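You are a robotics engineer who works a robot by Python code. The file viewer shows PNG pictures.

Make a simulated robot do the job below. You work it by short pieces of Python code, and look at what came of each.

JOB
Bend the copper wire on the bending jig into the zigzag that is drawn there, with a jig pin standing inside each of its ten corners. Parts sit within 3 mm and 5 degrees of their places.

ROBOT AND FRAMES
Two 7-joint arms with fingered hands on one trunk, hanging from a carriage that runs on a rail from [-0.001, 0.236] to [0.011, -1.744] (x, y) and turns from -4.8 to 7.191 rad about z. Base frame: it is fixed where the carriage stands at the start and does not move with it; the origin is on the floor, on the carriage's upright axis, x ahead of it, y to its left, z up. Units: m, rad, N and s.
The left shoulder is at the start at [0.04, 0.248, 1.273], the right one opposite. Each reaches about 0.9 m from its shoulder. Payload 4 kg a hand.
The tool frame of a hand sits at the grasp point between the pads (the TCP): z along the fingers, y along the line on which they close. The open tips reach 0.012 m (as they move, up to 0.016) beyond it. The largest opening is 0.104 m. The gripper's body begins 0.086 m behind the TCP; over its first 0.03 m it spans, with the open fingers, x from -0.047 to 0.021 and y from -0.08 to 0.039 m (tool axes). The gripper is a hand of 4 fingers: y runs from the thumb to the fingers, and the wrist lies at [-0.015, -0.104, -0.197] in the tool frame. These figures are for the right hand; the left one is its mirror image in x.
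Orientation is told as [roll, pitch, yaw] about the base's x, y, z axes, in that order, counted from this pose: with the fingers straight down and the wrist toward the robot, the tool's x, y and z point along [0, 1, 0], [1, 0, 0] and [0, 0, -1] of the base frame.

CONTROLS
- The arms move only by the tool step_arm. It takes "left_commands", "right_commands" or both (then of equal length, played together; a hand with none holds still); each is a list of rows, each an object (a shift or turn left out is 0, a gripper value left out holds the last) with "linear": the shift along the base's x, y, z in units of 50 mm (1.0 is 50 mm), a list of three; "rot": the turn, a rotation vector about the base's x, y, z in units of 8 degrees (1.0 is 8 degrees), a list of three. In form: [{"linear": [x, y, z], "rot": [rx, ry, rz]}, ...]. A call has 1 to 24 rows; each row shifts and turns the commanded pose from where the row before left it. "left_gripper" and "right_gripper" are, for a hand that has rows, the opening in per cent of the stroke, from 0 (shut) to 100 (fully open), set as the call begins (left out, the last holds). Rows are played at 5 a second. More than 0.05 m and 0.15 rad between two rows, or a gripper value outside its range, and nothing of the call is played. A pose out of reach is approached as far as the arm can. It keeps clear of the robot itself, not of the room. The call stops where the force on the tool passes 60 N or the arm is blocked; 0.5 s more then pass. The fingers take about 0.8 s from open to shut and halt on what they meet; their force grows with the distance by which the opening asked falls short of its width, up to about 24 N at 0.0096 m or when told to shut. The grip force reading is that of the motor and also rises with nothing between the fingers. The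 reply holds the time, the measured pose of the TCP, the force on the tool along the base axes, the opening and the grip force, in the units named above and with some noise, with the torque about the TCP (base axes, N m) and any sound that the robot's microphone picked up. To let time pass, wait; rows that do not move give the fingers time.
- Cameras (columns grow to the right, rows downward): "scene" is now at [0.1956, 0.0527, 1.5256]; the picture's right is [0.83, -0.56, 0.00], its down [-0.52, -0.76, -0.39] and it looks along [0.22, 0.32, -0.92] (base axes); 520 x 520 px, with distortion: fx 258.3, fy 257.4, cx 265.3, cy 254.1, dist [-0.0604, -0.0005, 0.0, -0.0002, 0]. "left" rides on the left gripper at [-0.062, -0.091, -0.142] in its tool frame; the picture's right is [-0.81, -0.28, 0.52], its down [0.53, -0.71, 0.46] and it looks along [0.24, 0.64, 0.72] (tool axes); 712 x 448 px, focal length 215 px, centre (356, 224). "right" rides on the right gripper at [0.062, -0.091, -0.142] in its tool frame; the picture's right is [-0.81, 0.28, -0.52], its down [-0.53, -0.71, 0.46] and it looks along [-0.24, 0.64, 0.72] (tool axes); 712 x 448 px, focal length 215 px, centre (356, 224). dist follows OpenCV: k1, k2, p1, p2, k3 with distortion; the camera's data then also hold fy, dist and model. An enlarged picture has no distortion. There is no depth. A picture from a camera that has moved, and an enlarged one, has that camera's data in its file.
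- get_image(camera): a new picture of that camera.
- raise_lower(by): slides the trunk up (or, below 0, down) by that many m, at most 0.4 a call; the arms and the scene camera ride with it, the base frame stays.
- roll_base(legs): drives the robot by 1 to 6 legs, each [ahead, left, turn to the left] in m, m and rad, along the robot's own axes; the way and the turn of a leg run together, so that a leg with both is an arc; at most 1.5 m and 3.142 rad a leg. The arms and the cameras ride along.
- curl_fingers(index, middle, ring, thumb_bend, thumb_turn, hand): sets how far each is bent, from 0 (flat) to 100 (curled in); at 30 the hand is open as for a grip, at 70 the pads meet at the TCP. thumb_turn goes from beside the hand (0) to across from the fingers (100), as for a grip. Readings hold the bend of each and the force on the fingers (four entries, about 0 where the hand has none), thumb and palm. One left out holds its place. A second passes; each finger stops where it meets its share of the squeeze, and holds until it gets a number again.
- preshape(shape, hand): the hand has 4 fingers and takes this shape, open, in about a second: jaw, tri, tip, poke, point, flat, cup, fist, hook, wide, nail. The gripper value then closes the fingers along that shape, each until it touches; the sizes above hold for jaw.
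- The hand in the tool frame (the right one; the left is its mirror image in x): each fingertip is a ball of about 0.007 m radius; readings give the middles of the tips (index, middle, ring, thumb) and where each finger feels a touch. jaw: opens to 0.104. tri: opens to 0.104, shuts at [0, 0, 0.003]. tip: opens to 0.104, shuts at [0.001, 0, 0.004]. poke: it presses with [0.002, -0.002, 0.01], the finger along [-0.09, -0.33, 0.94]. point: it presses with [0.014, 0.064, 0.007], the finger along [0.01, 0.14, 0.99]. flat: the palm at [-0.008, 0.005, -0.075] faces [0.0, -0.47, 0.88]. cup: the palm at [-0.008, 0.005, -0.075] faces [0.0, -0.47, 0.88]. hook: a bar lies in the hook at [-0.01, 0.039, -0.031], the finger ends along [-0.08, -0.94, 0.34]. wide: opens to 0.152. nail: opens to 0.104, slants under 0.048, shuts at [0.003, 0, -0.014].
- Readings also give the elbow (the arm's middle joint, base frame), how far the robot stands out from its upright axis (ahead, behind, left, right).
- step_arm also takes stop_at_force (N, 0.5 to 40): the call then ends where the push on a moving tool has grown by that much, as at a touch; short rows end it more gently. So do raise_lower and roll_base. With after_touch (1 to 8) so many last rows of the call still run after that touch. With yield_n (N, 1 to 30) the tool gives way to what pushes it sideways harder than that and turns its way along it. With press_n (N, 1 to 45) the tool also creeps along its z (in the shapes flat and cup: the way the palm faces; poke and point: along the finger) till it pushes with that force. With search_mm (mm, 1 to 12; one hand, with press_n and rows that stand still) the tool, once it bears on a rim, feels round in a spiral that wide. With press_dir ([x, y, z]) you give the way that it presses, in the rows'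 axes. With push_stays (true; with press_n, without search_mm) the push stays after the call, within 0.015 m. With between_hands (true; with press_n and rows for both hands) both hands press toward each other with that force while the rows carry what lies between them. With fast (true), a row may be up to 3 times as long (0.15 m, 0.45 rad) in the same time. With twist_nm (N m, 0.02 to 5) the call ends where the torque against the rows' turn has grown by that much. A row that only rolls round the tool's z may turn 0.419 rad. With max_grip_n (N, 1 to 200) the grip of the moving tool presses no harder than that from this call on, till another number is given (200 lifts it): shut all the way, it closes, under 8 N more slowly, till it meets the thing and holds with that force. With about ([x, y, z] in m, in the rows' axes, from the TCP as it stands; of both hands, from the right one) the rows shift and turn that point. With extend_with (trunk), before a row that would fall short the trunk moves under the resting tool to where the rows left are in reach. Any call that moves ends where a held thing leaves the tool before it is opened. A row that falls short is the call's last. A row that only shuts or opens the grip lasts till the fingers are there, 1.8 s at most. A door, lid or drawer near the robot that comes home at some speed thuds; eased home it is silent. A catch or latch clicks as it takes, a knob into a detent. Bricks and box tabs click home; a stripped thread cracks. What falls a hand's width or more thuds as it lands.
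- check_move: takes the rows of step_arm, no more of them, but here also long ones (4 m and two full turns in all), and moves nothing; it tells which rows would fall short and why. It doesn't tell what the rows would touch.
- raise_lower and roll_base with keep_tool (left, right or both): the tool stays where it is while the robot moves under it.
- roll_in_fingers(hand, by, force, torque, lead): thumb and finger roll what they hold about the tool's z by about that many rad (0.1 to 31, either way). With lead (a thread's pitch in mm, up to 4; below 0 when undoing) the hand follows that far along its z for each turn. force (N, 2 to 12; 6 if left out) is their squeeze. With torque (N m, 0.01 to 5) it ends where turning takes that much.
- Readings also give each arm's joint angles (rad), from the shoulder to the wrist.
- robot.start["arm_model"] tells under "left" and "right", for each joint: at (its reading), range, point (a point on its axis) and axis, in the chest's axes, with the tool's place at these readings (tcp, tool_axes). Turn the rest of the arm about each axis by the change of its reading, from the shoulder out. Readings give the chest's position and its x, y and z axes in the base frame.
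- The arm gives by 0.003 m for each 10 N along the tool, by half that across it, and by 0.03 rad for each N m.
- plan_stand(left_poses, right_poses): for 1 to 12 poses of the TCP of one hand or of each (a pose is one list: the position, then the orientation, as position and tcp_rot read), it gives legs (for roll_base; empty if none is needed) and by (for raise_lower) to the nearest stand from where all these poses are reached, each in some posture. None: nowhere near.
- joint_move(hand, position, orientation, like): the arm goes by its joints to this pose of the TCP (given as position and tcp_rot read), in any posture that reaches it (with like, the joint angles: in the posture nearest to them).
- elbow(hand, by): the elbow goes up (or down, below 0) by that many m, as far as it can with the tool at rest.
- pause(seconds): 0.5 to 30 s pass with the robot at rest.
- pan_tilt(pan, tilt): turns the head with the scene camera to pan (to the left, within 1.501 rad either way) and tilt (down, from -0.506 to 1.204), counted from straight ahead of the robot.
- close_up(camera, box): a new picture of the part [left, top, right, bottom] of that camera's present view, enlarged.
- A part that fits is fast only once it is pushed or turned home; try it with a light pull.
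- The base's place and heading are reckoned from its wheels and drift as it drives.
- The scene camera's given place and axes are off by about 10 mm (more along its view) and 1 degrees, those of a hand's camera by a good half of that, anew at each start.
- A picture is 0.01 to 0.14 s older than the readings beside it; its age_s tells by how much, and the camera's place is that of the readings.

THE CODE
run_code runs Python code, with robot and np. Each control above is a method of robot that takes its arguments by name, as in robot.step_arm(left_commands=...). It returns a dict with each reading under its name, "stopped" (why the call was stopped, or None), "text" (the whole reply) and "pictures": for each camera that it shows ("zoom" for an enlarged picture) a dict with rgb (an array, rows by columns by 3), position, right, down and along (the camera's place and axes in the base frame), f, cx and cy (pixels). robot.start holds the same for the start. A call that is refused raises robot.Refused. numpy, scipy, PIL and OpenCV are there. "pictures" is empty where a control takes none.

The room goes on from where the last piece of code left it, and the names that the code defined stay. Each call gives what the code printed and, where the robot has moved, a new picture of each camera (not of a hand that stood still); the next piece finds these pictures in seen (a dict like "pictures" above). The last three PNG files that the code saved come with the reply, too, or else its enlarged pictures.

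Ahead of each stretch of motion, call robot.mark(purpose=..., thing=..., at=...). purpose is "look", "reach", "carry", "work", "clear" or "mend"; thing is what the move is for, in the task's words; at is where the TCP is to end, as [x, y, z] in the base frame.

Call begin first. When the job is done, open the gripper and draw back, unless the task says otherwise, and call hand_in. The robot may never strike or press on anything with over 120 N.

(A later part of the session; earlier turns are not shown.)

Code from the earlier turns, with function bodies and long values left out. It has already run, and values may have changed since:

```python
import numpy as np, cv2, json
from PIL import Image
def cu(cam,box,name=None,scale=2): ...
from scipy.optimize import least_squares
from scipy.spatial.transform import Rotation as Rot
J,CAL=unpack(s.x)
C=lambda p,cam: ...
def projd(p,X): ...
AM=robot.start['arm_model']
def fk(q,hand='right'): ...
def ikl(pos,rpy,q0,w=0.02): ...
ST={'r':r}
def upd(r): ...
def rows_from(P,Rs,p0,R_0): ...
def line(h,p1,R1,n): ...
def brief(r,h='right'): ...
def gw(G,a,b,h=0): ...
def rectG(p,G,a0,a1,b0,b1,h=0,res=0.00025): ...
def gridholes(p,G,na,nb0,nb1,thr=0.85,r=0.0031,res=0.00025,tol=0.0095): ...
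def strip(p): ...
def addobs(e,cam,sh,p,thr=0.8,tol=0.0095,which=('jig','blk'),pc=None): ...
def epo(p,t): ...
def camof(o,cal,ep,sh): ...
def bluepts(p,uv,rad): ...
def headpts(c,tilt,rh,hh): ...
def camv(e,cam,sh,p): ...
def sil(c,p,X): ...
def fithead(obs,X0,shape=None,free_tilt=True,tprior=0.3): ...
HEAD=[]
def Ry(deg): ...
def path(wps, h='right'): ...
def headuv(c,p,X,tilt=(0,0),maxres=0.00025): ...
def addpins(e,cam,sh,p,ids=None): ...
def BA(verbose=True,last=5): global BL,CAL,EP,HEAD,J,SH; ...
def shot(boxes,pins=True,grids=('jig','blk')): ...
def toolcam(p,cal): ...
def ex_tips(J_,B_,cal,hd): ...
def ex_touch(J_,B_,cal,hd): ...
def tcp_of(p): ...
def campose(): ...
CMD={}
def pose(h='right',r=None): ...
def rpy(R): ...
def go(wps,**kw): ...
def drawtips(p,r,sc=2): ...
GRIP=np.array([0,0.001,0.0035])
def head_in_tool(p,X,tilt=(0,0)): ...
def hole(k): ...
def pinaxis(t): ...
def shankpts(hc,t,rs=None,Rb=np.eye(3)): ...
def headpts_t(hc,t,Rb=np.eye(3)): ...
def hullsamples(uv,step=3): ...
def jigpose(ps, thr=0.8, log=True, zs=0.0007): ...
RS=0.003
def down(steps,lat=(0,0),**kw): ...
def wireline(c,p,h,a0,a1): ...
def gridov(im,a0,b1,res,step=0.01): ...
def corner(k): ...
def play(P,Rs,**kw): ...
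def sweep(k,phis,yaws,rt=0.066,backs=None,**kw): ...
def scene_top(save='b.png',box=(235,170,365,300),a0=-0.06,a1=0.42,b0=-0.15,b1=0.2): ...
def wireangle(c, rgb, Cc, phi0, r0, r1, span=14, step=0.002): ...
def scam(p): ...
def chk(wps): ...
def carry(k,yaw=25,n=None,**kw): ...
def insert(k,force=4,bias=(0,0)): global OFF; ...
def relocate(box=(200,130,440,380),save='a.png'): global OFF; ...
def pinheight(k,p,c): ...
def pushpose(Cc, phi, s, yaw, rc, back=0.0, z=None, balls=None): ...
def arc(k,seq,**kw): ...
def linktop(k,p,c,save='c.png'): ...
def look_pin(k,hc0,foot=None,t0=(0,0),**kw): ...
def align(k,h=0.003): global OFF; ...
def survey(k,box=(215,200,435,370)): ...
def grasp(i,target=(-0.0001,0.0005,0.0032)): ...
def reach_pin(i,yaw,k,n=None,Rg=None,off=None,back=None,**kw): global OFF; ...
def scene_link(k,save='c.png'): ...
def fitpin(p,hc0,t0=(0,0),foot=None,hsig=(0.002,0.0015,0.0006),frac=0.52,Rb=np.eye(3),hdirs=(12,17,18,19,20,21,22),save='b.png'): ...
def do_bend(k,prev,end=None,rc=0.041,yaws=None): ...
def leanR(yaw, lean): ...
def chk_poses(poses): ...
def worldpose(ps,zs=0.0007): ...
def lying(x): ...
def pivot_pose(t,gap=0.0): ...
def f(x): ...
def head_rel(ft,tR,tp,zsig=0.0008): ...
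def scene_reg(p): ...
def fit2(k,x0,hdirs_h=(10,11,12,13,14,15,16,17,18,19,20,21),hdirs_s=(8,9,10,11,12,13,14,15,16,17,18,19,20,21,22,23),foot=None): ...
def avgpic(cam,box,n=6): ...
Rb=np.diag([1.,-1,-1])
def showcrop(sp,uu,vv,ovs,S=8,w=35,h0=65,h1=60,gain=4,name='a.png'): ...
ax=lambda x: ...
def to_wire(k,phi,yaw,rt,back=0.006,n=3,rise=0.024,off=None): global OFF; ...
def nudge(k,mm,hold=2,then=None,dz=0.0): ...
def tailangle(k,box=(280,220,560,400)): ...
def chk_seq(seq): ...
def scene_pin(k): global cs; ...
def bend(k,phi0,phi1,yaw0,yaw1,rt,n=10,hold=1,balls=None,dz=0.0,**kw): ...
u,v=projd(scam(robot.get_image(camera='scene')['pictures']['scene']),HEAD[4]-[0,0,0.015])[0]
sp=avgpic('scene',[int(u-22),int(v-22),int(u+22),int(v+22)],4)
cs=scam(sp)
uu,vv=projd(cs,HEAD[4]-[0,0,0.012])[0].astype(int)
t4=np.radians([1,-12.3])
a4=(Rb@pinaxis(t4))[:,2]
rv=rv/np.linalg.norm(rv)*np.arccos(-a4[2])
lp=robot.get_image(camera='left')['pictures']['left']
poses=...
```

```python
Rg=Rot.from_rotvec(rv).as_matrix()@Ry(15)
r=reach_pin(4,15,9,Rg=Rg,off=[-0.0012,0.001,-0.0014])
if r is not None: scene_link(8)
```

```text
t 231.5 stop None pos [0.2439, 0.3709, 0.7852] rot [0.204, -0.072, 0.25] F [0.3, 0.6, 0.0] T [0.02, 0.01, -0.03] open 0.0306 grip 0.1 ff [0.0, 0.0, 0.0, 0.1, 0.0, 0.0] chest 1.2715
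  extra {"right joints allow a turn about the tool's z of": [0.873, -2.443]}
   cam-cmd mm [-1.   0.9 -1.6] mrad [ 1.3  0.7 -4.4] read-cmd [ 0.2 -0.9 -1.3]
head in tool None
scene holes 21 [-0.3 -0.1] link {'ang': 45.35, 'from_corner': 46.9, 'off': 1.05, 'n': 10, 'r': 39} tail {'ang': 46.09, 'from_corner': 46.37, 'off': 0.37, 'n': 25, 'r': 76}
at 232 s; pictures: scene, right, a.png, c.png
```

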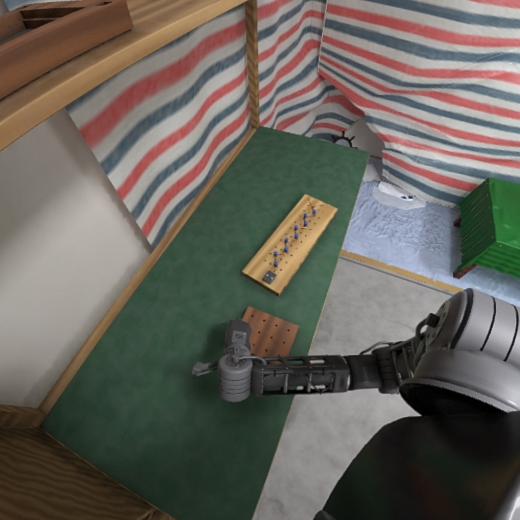

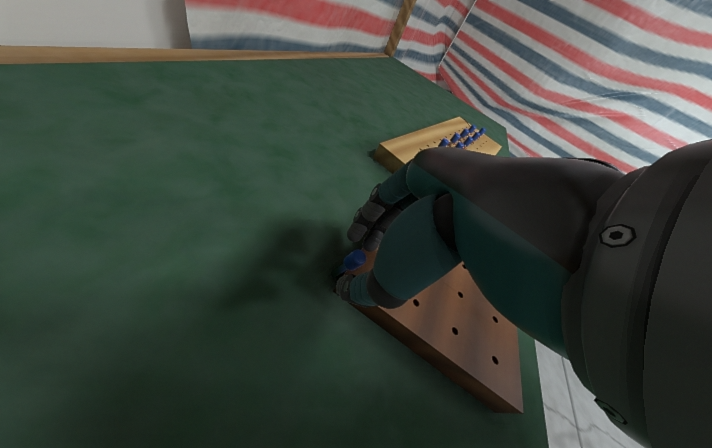

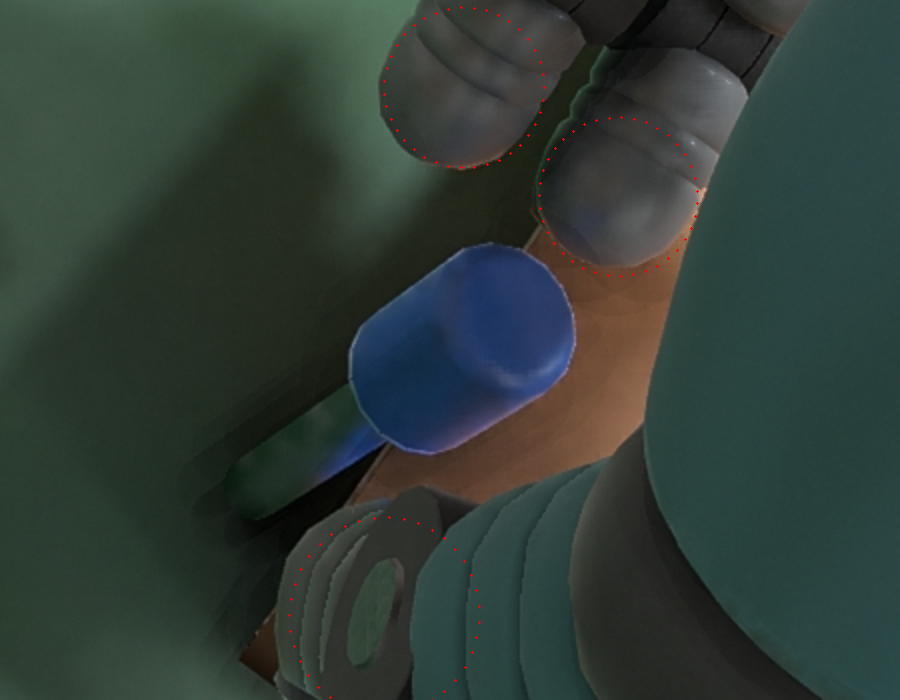

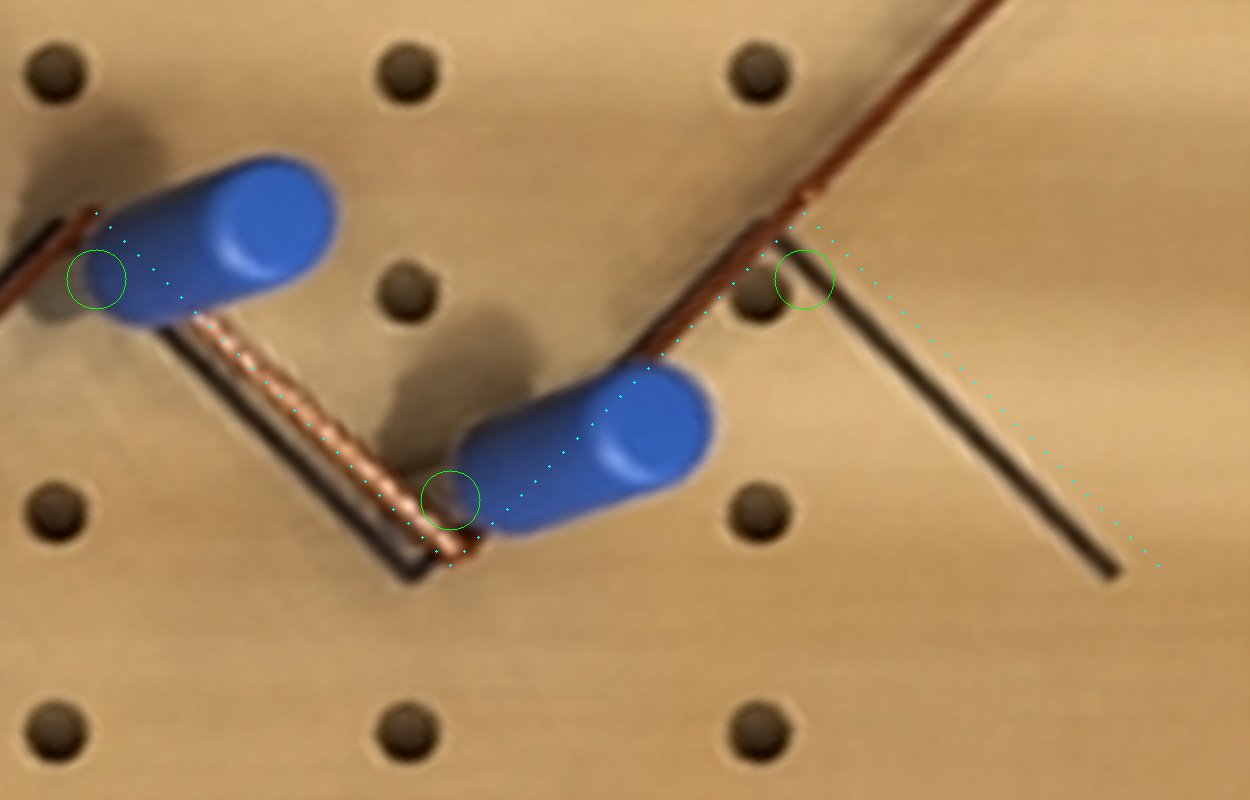

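```python
CA=np.array(ST['r']['chest axes']).T; cpos=np.array(ST['r']['chest position']); L_=np.array(AM['right']['range'])
q=np.array(ST['r']['right_joint angles']); p,R,pts,_=fk(q); print(CA@p+cpos, ST['r']['right_position'])
def ikr(pw,Rw,q0,dz):
    pl=CA.T@(pw-cpos-[0,0,dz]); Rl=CA.T@Rw; mid=L_.mean(1); half=(L_[:,1]-L_[:,0])/2
    def f(q):
        p,R,pts,_=fk(q); return np.r_[(p-pl)*300,Rot.from_matrix(R@Rl.T).as_rotvec()*60,0.1*((q-mid)/half)**3,0.02*(q-q0)]
    s=least_squares(f,np.clip(q0,L_[:,0]+.01,L_[:,1]-.01),bounds=(L_[:,0],L_[:,1])); p,R,pts,_=fk(s.x)
    return s.x,np.linalg.norm(p-pl),CA@pts[3]+cpos+[0,0,dz],np.linalg.norm(pts[5]-pts[1])
q0=np.array([-0.1,0.8,0.0,0.8,0.5,-1.0,0.5])
for dz in (0,-0.1,-0.15,-0.2):
    for yaw in (25,15,40):
        out=[]
        for f_ in (52,20,-10,-56):
            pw,Rw=pushpose(corner(9),f_,-1,yaw,0.041,back=0.006 if f_==52 else 0); qq,er,el,dd=ikr(pw,Rw,q0,dz); out.append((f_,round(er*1000,1),round(qq[3],2),round(dd,3),round(el[2],2)))
        print(dz,yaw,out)
```

```text
[0.24409643 0.37238585 0.78491495] [0.2439, 0.3709, 0.7852]
0 25 [(52, np.float64(8.0), np.float64(0.18), np.float64(0.679), np.float64(1.13)), (20, np.float64(11.0), np.float64(0.18), np.float64(0.679), np.float64(1.13)), (-10, np.float64(6.1), np.float64(0.18), np.float64(0.679), np.float64(1.13)), (-56, np.float64(0.0), np.float64(0.61), np.float64(0.663), np.float64(1.09))]
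0 15 [(52, np.float64(7.8), np.float64(0.18), np.float64(0.679), np.float64(1.13)), (20, np.float64(10.5), np.float64(0.18), np.float64(0.679), np.float64(1.13)), (-10, np.float64(5.3), np.float64(0.18), np.float64(0.679), np.float64(1.13)), (-56, np.float64(0.0), np.float64(0.64), np.float64(0.661), np.float64(1.09))]
0 40 [(52, np.float64(11.3), np.float64(0.18), np.float64(0.679), np.float64(1.13)), (20, np.float64(14.7), np.float64(0.18), np.float64(0.679), np.float64(1.13)), (-10, np.float64(10.3), np.float64(0.18), np.float64(0.679), np.float64(1.13)), (-56, np.float64(0.0), np.float64(0.5), np.float64(0.67), np.float64(1.1))]
-0.1 25 [(52, np.float64(0.0), np.float64(0.72), np.float64(0.654), np.float64(1.02)), (20, np.float64(0.0), np.float64(0.67), np.float64(0.659), np.float64(1.03)), (-10, np.float64(0.0), np.float64(0.75), np.float64(0.652), np.float64(1.02)), (-56, np.float64(0.0), np.float64(0.98), np.float64(0.626), np.float64(1.02))]
-0.1 15 [(52, np.float64(0.0), np.float64(0.72), np.float64(0.654), np.float64(1.02)), (20, np.float64(0.0), np.float64(0.68), np.float64(0.658), np.float64(1.03)), (-10, np.float64(0.0), np.float64(0.76), np.float64(0.65), np.float64(1.02)), (-56, np.float64(0.0), np.float64(0.99), np.float64(0.624), np.float64(1.02))]
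-0.1 40 [(52, np.float64(0.0), np.float64(0.66), np.float64(0.66), np.float64(1.03)), (20, np.float64(0.0), np.float64(0.58), np.float64(0.665), np.float64(1.03)), (-10, np.float64(0.0), np.float64(0.67), np.float64(0.659), np.float64(1.03)), (-56, np.float64(0.0), np.float64(0.92), np.float64(0.633), np.float64(1.02))]
-0.15 25 [(52, np.float64(0.0), np.float64(0.85), np.float64(0.642), np.float64(0.99)), (20, np.float64(0.0), np.float64(0.8), np.float64(0.646), np.float64(0.99)), (-10, np.float64(0.0), np.float64(0.87), np.float64(0.639), np.float64(0.99)), (-56, np.float64(0.0), np.float64(1.08), np.float64(0.612), np.float64(1.0))]
-0.15 15 [(52, np.float64(0.0), np.float64(0.85), np.float64(0.641), np.float64(0.99)), (20, np.float64(0.0), np.float64(0.81), np.float64(0.645), np.float64(0.99)), (-10, np.float64(0.0), np.float64(0.88), np.float64(0.638), np.float64(0.99)), (-56, np.float64(0.0), np.float64(1.09), np.float64(0.611), np.float64(1.0))]
-0.15 40 [(52, np.float64(0.0), np.float64(0.8), np.float64(0.647), np.float64(0.99)), (20, np.float64(0.0), np.float64(0.74), np.float64(0.653), np.float64(0.99)), (-10, np.float64(0.0), np.float64(0.81), np.float64(0.646), np.float64(0.99)), (-56, np.float64(0.0), np.float64(1.02), np.float64(0.62), np.float64(0.99))]
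-0.2 25 [(52, np.float64(0.0), np.float64(0.93), np.float64(0.633), np.float64(0.96)), (20, np.float64(0.0), np.float64(0.89), np.float64(0.637), np.float64(0.96)), (-10, np.float64(0.0), np.float64(0.95), np.float64(0.63), np.float64(0.97)), (-56, np.float64(0.0), np.float64(1.14), np.float64(0.603), np.float64(0.98))]
-0.2 15 [(52, np.float64(0.0), np.float64(0.93), np.float64(0.632), np.float64(0.96)), (20, np.float64(0.0), np.float64(0.89), np.float64(0.636), np.float64(0.96)), (-10, np.float64(0.0), np.float64(0.96), np.float64(0.628), np.float64(0.97)), (-56, np.float64(0.0), np.float64(1.15), np.float64(0.601), np.float64(0.99))]
-0.2 40 [(52, np.float64(0.0), np.float64(0.88), np.float64(0.638), np.float64(0.96)), (20, np.float64(0.0), np.float64(0.83), np.float64(0.644), np.float64(0.96)), (-10, np.float64(0.0), np.float64(0.89), np.float64(0.637), np.float64(0.96)), (-56, np.float64(0.0), np.float64(1.09), np.float64(0.611), np.float64(0.96))]
at 232 s; pictures: none, as the robot has not moved
```

```python
h_=np.array([0.00045,0.0004,0.004]); ST['hit']=(h_,h_,HEAD[4])
if grasp(4):
    OFF=np.array([0.0003,0.002,-0.0013]); k=9
    Ri=Ry(25); hv=hole(k)+[0,0,0.02]-Ri@np.array([0,0,0.04+ST['hz']])-OFF; p0_=CMD['p'].copy()
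    robot.mark(purpose='carry',thing='jig pin for corner 10',at=[float(v_) for v_ in hole(k)+[0,0,0.021]])
    d=hv-p0_; d[2]=0; u_=d/np.linalg.norm(d); zt=0.850-OFF[2]
    a=p0_+[0,0.001,0.022]; b=p0_+0.012*u_; b[2]=zt; c=hv-0.014*u_; c[2]=zt
    wps=[(a,CMD['R'],2),(b,CMD['R'],2),(c,Ri,16),(hv,Ri,2)]
    if chk(wps):
        r=go(wps,max_grip_n=10); print('touch',r.get('right_touch'))
        e=look_pin(9,[0,0,ST['hz']])
```

```text
correction [ 0. -0.  0.]
t 233.8 stop None pos [0.2443, 0.3708, 0.7851] rot [0.205, -0.072, 0.25] F [-0.9, 1.8, -0.5] T [0.02, 0.0, -0.01] open 0.0038 grip 7.0 ff [5.0, 3.7, 0.1, 0.0, 5.9, 0.1] chest 1.2715
  extra {'left_mean force': [0.01, 0.05, 0.01], 'right_mean force': [0.21, 0.17, 0.1], 'right_touch': [[0.0034, 0.0048, 0.0054], [-0.0062, 0.0059, 0.0032], None, [-0.0005, -0.0054, 0.0026]], "right joints allow a turn about the tool's z of": [0.873, -2.443]}
   cam-cmd mm [-0.6  0.9 -1.8] mrad [ 2.2  1.  -4.2] read-cmd [ 0.6 -1.  -1.4]
touch [[0.0034, 0.0048, 0.0054], [-0.0062, 0.0059, 0.0032], None, [-0.0005, -0.0054, 0.0026]] ok True
t 238.6 stop None pos [0.8455, 0.3092, 0.8357] rot [0.002, -0.004, 0.435] F [-0.2, 0.0, -0.8] T [0.0, 0.0, -0.01] open 0.003 grip 10.2 ff [8.2, 9.8, 0.0, 0.1, 9.0, 0.0] chest 1.2714
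  extra {'right_touch': [[0.0055, 0.0043, 0.0039], [-0.0062, 0.0077, 0.004], None, [-0.0008, -0.0051, 0.0037]], "right joints allow a turn about the tool's z of": [1.222, -1.047]}
   cam-cmd mm [ 0.4 -0.1 -0.7] mrad [ 2.8 -3.2 -2.9] read-cmd [ 1.  -1.2 -0.4]
touch [[0.0055, 0.0043, 0.0039], [-0.0062, 0.0077, 0.004], None, [-0.0008, -0.0051, 0.0037]]
jigpose holes [5] shift [ 0.3  1.1 -0.4  0.1  0.1 -0. ] rms 0.35
pin head [-1.03  1.32  3.95] tilt [ 0.8 -3.5] tip [-0.47 -1.1  43.87] median res 0.1
tip-hole world mm [-0.25 -1.67 20.35] axis deg [-3.3 -0.6] true-cmd [ 0.7  1.1 -1.1]
at 239 s; pictures: scene, right, b.png
```

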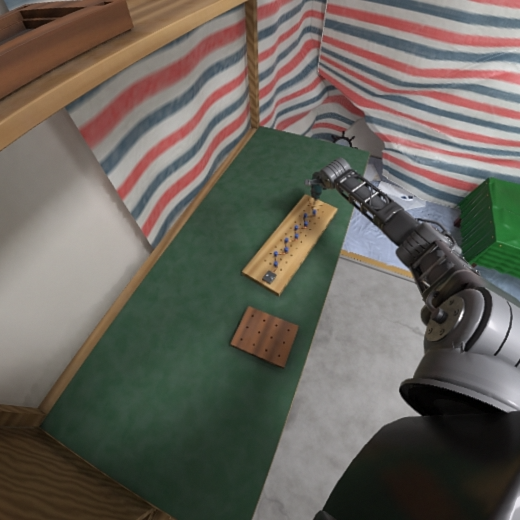

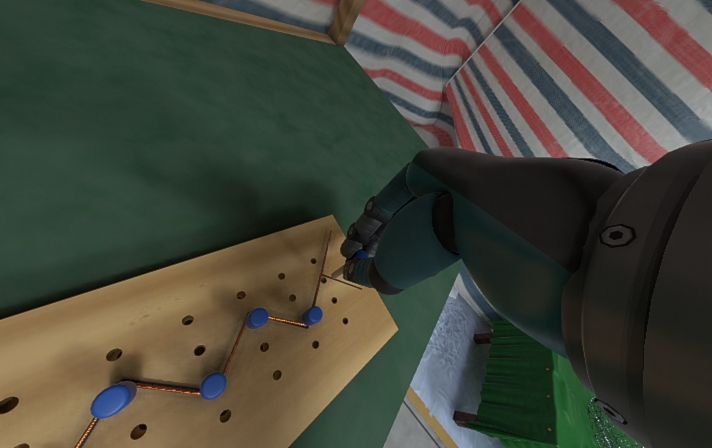

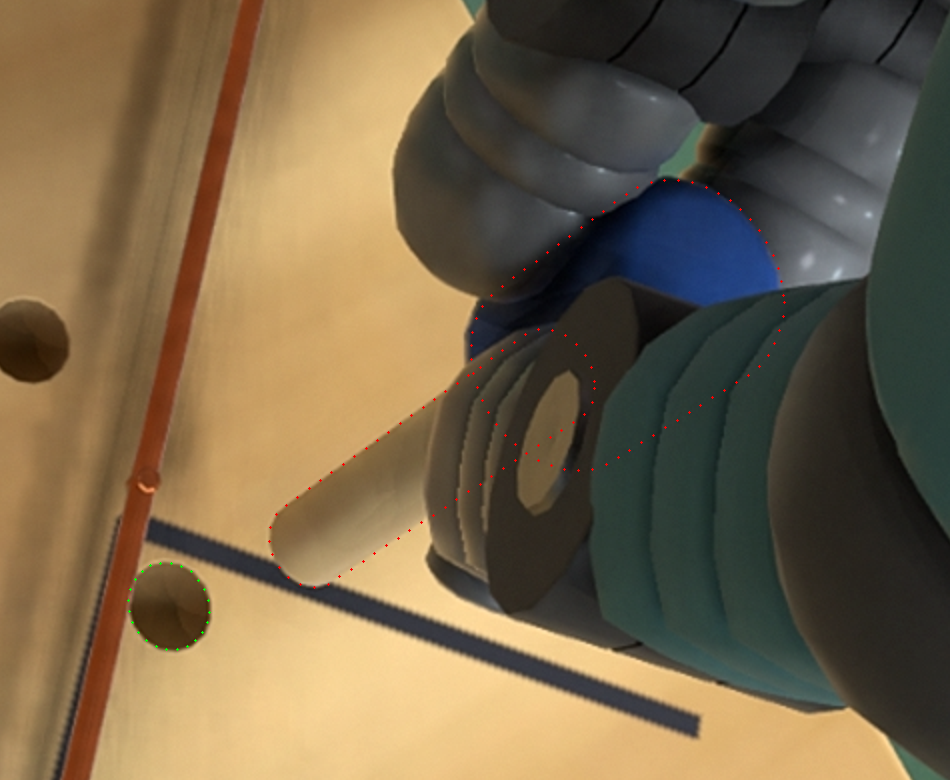

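```python
r=upd(robot.raise_lower(by=-0.15,keep_tool='right')); brief(r); print(r['right_joint angles'],r['right_elbow'],r['left_position'],r['left_contact_force'],r.get('right_touch'))
e=look_pin(9,ST['hc'],t0=(ST['axv'][0],ST['axv'][1]))
```

```text
t 241.6 stop None pos [0.8457, 0.3098, 0.8354] rot [0.003, 0.005, 0.433] F [0.0, 0.0, 0.8] T [-0.01, -0.03, 0.0] open 0.0021 grip 7.2 ff [5.3, 7.2, 0.1, 0.1, 5.8, 0.0] chest 1.1213
  extra {'right_touch': [[0.0046, 0.0031, 0.0041], [-0.006, 0.0061, 0.0042], None, [-0.0005, -0.0051, 0.0036]]}
[-0.002, 1.127, 0.309, 1.321, 0.707, -1.189, 0.613] [0.5464, -0.0281, 0.9903] [-0.4225, 0.2102, 0.7115] [0.3, 0.2, 0.7] [[0.0046, 0.0031, 0.0041], [-0.006, 0.0061, 0.0042], None, [-0.0005, -0.0051, 0.0036]]
jigpose holes [4] shift [ 0.4  1.3 -0.5  0.5 -0.1 -0.5] rms 0.48
pin head [-1.06  0.95  4.03] tilt [-0.3 -2.3] tip [-1.3  -0.67 43.99] median res 0.09
tip-hole world mm [-0.33 -1.88 20.6 ] axis deg [-2.2 -1.2] true-cmd [ 0.2  1.5 -0.7]
at 242 s; pictures: scene, left, b.png
```

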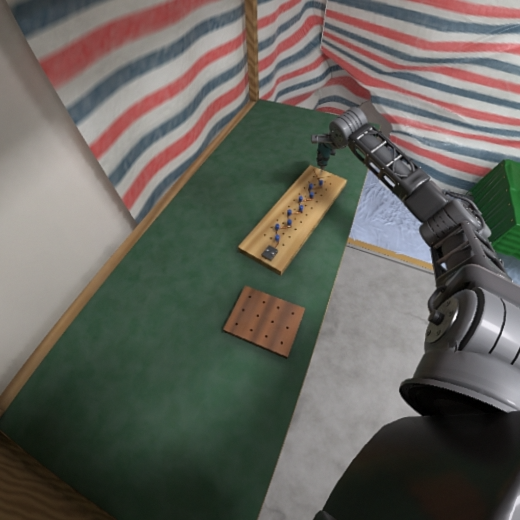

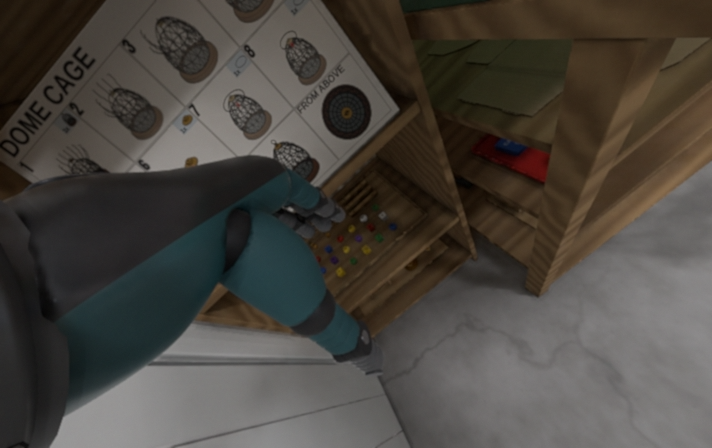

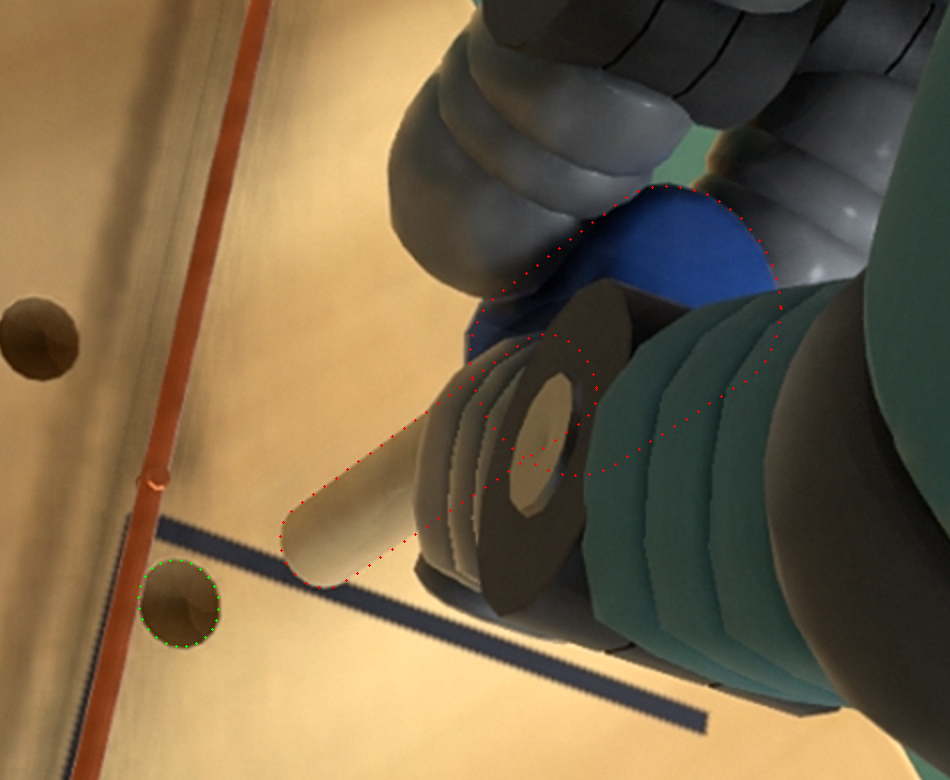

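```python
robot.mark(purpose='carry',thing='jig pin for corner 10',at=[float(v_) for v_ in hole(9)+[0,0,0.021]])
e=align(9,h=0.003); scene_pin(9)
```

```text
t 242.7 stop None pos [0.8449, 0.3121, 0.8179] rot [0.013, -0.045, 0.434] F [0.5, 1.0, 0.4] T [-0.02, 0.0, 0.01] open 0.0025 grip 6.8 ff [5.5, 7.7, 0.0, 0.0, 6.0, 0.0] chest 1.1213
  extra {'right_touch': [[0.0038, 0.0024, 0.0041], [-0.0065, 0.0059, 0.0055], None, [-0.0012, -0.0045, 0.0026]], "right joints allow a turn about the tool's z of": [1.571, -1.396]}
   cam-cmd mm [ 0.   2.  -0.1] mrad [ 8.8  2.2 -1.7] read-cmd [ 1.7  0.7 -0.6]
jigpose holes [3] shift [ 0.3  0.5 -0.9  0.4 -0.  -0.2] rms 0.43
pin head [-1.29  0.87  4.11] tilt [-1.1 -1.5] tip [-2.03 -0.16 44.09] median res 0.08
tip-hole world mm [0.94 0.88 2.61] axis deg [1.2 0.1] true-cmd [ 0.3  2.5 -1. ]
scene holes 9 rms 0.36
at 243 s; pictures: scene, right, b.png, a.png
```

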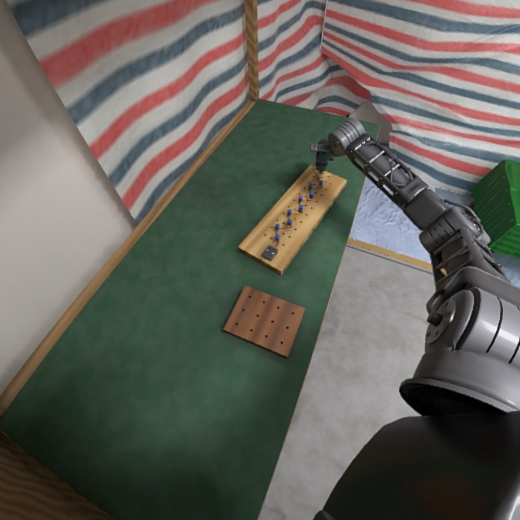

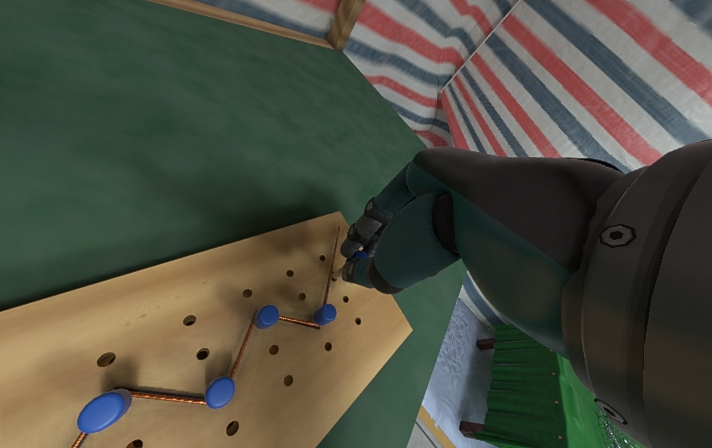

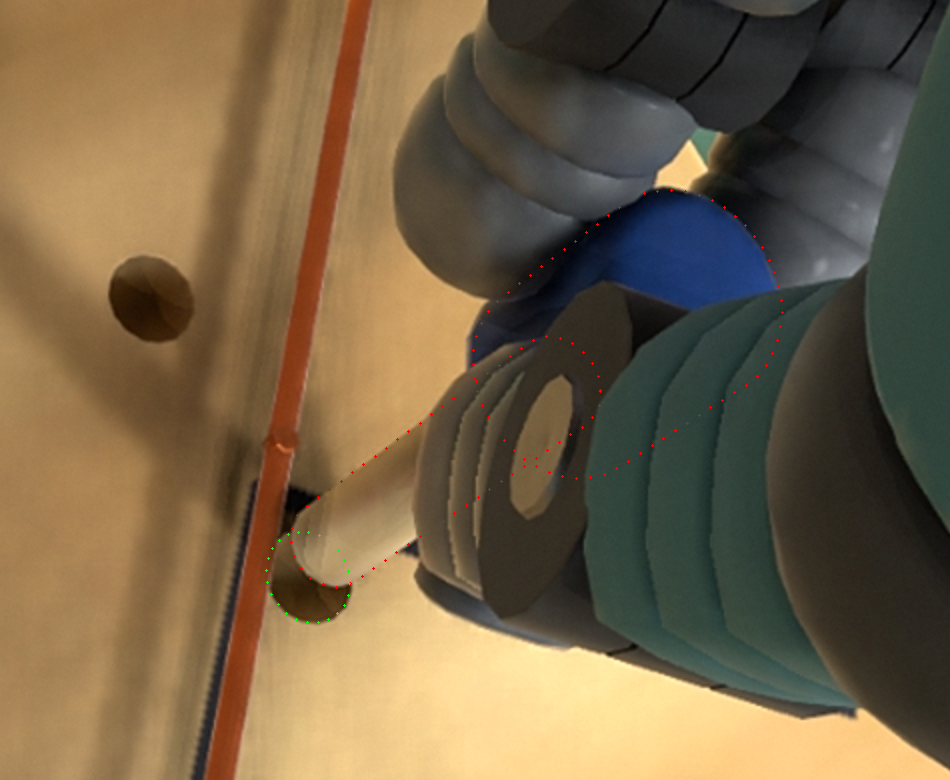

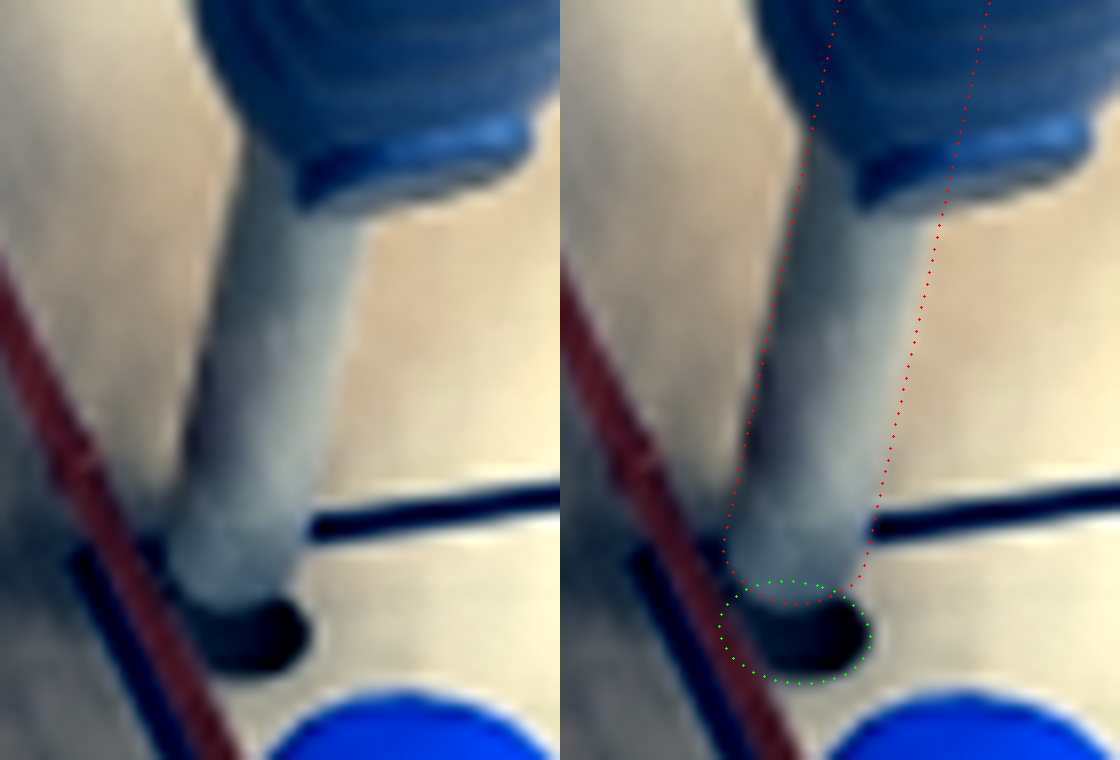

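```python
ST['axv']=ST['tR'].T@np.array([0,0,-1.])   # 1.2 deg lean: leave the wrist as it is
d=insert(9,bias=(0.0001,0.0001))
if d<15:
    ST['axv']=np.array([-0.019,-0.026,1.0]); e=look_pin(9,ST['hc'],t0=(ST['axv'][0],ST['axv'][1])); scene_pin(9)
```

```text
t 245.1 stop stopped in row 10 (right hand): the force on the tool changed by as much as was asked; the commanded pose now lies on the row's line, as far along as the tool got pos [0.8435, 0.3107, 0.7927] rot [0.011, -0.044, 0.431] F [-0.2, -0.6, 1.5] T [-0.05, -0.03, -0.03] open 0.0029 grip 9.3 ff [5.3, 8.3, 0.0, 0.0, 8.0, 0.0] chest 1.1212
  extra {'right_touch': [[0.0034, 0.0035, 0.004], [-0.0064, 0.0054, 0.0038], None, [-0.0005, -0.005, 0.0025]], "right joints allow a turn about the tool's z of": [1.571, -1.396], 'stopped in row 10 (right hand)': "the force on the tool changed by as much as was asked; the commanded pose now lies on the row's line, as far along as the tool got"}
   cam-cmd mm [0.5 1.1 5.4] mrad [ 8.2  1.7 -3.9]
depth mm 21.9 touch [[0.0034, 0.0035, 0.004], [-0.0064, 0.0054, 0.0038], None, [-0.0005, -0.005, 0.0025]]
at 245 s; pictures: scene, right, a.png
```

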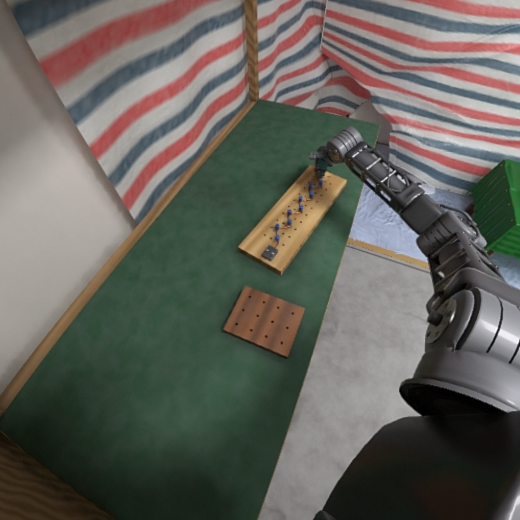

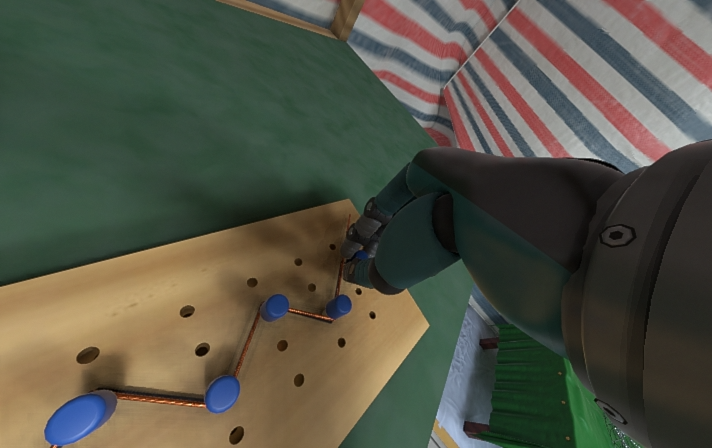

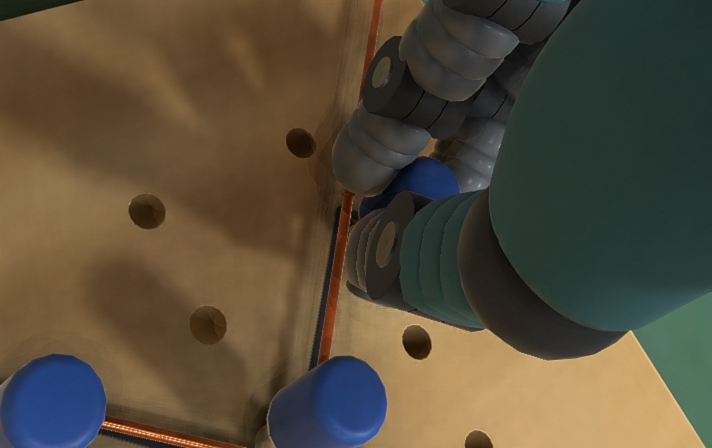

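```python
rc9=0.037; prev=46.3; ph0=45+np.degrees(np.arctan((0.05+rc9)*np.tan(np.radians(prev-45))/rc9))
r=to_wire(9,ph0,42,rc9,off=[0.0005,0.002,-0.0012])
if r is not None:
    relocate(box=(200,170,440,400),save='a.png'); print(r['right_fingertips'],r['right_finger forces'])
    u,v=projd(scam(robot.get_image(camera='scene')['pictures']['scene']),hole(9)+[0.02,0.0,0.01])[0]
    sp=cu('scene',[int(u-24),int(v-24),int(u+24),int(v+24)]); Image.fromarray(sp['rgb']).resize((1040,1040),Image.BICUBIC).save('b.png')
```

```text
t 248.3 stop None pos [0.8828, 0.3636, 0.7831] rot [0.009, -0.001, 0.726] F [0.4, -0.3, -0.3] T [0.04, 0.02, 0.0] open 0.0245 grip 0.2 ff [0.0, 0.0, 0.1, 0.0, 0.0, 0.0] chest 1.1213
  extra {"right joints allow a turn about the tool's z of": [1.047, -0.349]}
   cam-cmd mm [-0.8  1.1 -0.8] mrad [ 8.7  3.3 -5. ] read-cmd [ 0.2 -0.5 -1.7]
jigpose holes [2] shift [ 1.6  0.3 -0.2  0.1 -0.2 -1. ] rms 0.58
true-cmd [ 0.8  1.4 -1.1] height 12.9
[[0.0089, 0.0202, 0.0042], [-0.0088, 0.0204, 0.004], [-0.0247, -0.0067, -0.0544], [-0.0011, -0.0216, 0.0027]] [0.0, 0.0, 0.1, 0.0, 0.0, 0.0]
at 248 s; pictures: scene, right, a.png, b.png
```

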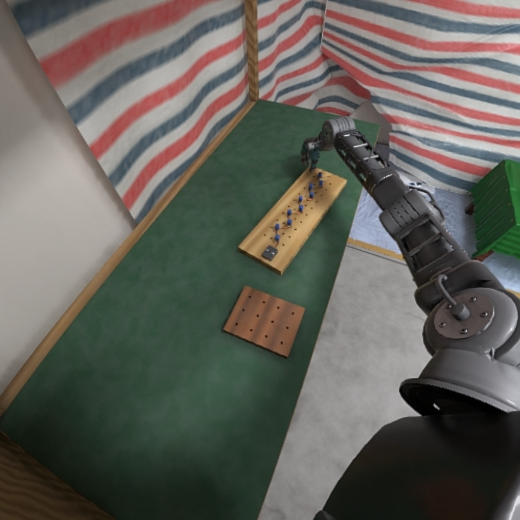

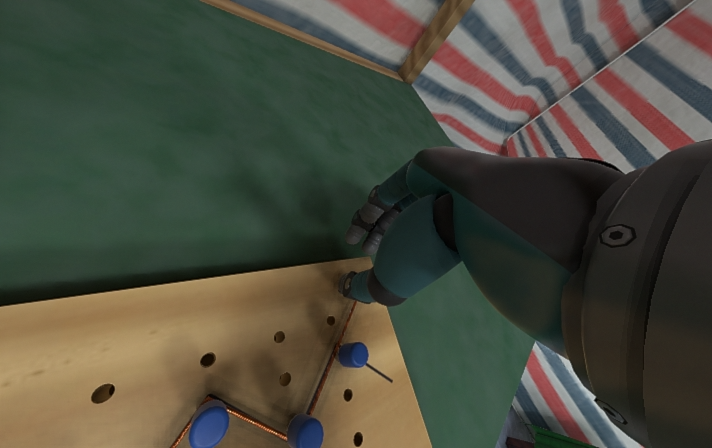

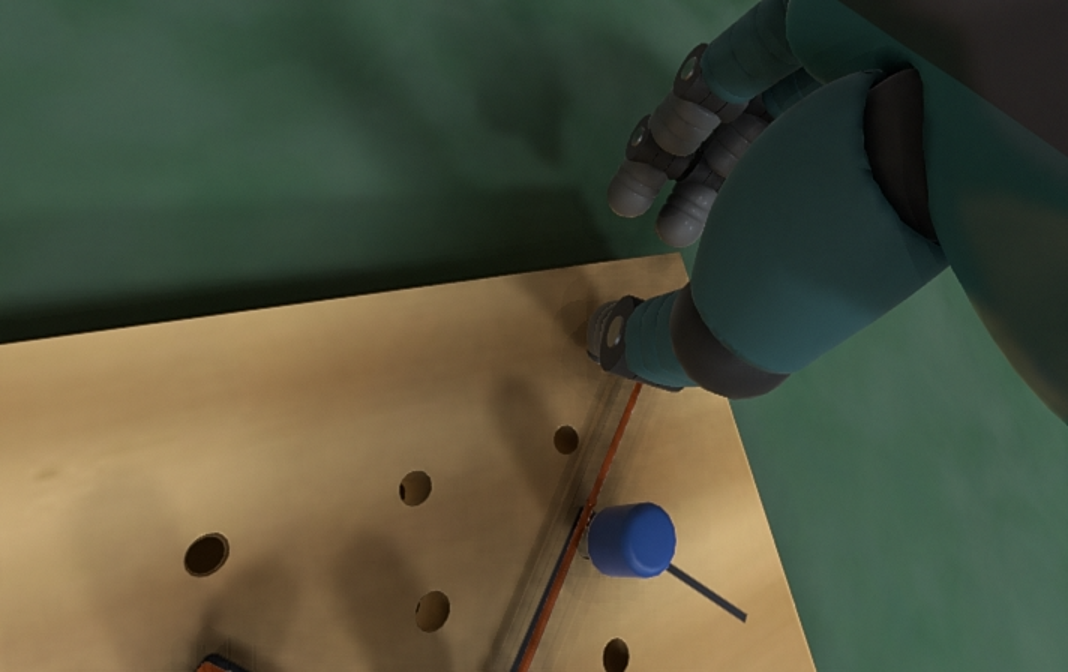

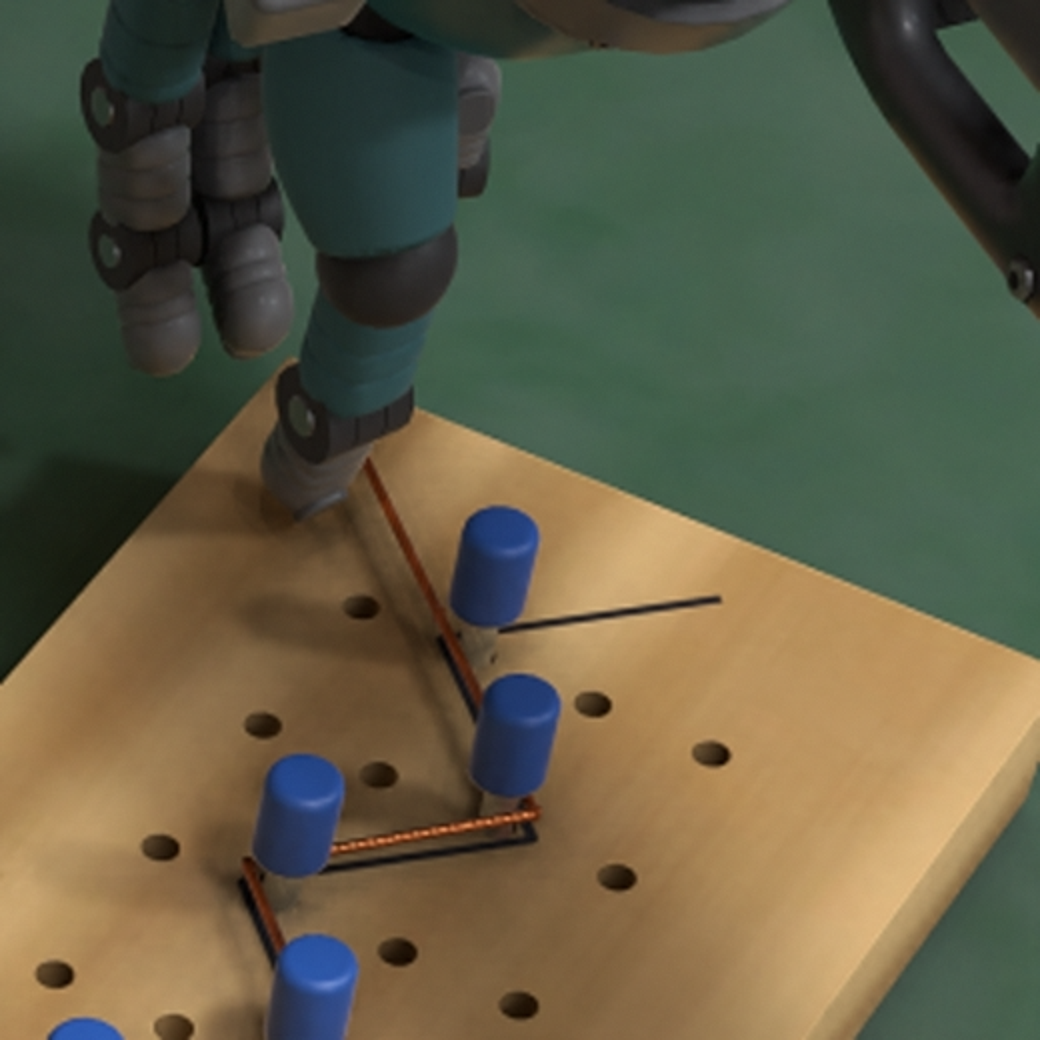

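```python
def lastleg(save='c.png'):
    u,v=projd(scam(robot.get_image(camera='scene')['pictures']['scene']),hole(9)+[0.0,-0.005,0.0])[0]
    sp=avgpic('scene',[int(u-22),int(v-20),int(u+22),int(v+24)],4); c=scene_reg(sp); ST['sp']=sp; ST['sc']=c
    print('scene',wireangle(c,sp['rgb'],corner(9),-45,0.012,0.049,span=16))
    res=0.0001; a0=corner(9)[0]-0.05; b1=0.05
    im=rectG(dict(c,rgb=sp['rgb']),J,a0,a0+0.105,-0.025,b1,0.0049,res); px=lambda ab:(int(round((ab[0]-a0)/res)),int(round((b1-ab[1])/res)))
    for j in (8,9):
        for t in np.linspace(0,1,26): cv2.circle(im,px(corner(j)+(corner(j+1)-corner(j))*t),1,(0,255,255),-1)
    cv2.circle(im,px(corner(10)),30,(0,255,0),1); Image.fromarray(im).save(save)
    Image.fromarray(sp['rgb']).resize((900,900),Image.BICUBIC).save('a.png')
r=bend(9,ph0,-54.5,42,25,rc9,hold=3,dz=-0.0012)
if r is not None:
    print(r['right_fingertips'])
    w1=cu('right',[215,200,435,370]); tp,tR,cams=jigpose([w1],thr=0.75); print('height',round((tp-J['o'])[2]*1000,1),'true-cmd',np.round((tp-CMD['p'])*1000,1))
    print('hand',wireangle(cams[0],w1['rgb'],corner(9),-45,0.010,0.034)); linktop(9,w1,cams[0],'b.png'); lastleg()
```

```text
t 251.6 stop None pos [0.8916, 0.2962, 0.7873] rot [0.007, -0.005, 0.439] F [3.3, 1.3, 2.4] T [-0.01, 0.0, 0.03] open 0.0236 grip 0.1 ff [0.0, 0.0, 0.0, 0.1, 4.8, 0.1] chest 1.1216
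  extra {'left_mean force': [-0.21, 0.11, -0.02], 'right_mean force': [3.18, 2.44, 2.12], 'right_touch': [None, None, None, [-0.0003, -0.023, 0.0104]], "right joints allow a turn about the tool's z of": [1.222, -0.873]}
   cam-cmd mm [2.  1.8 3.9] mrad [ 8.5 -2.1  0.7]
[[0.0089, 0.0202, 0.0042], [-0.0088, 0.0204, 0.004], [-0.0247, -0.0067, -0.0544], [-0.0012, -0.0205, 0.003]]
jigpose holes [4] shift [ 1.8  1.7 -0.4  0.1 -0.1 -0.2] rms 0.68
height 16.2 true-cmd [3.7 3.4 3.5]
hand {'ang': -41.81, 'from_corner': -42.69, 'off': -0.4, 'n': 7, 'r': 26}
scene holes 9 rms 0.29
scene {'ang': -42.05, 'from_corner': -42.84, 'off': -0.44, 'n': 17, 'r': 32}
at 252 s; pictures: scene, right, b.png, c.png, a.png
```

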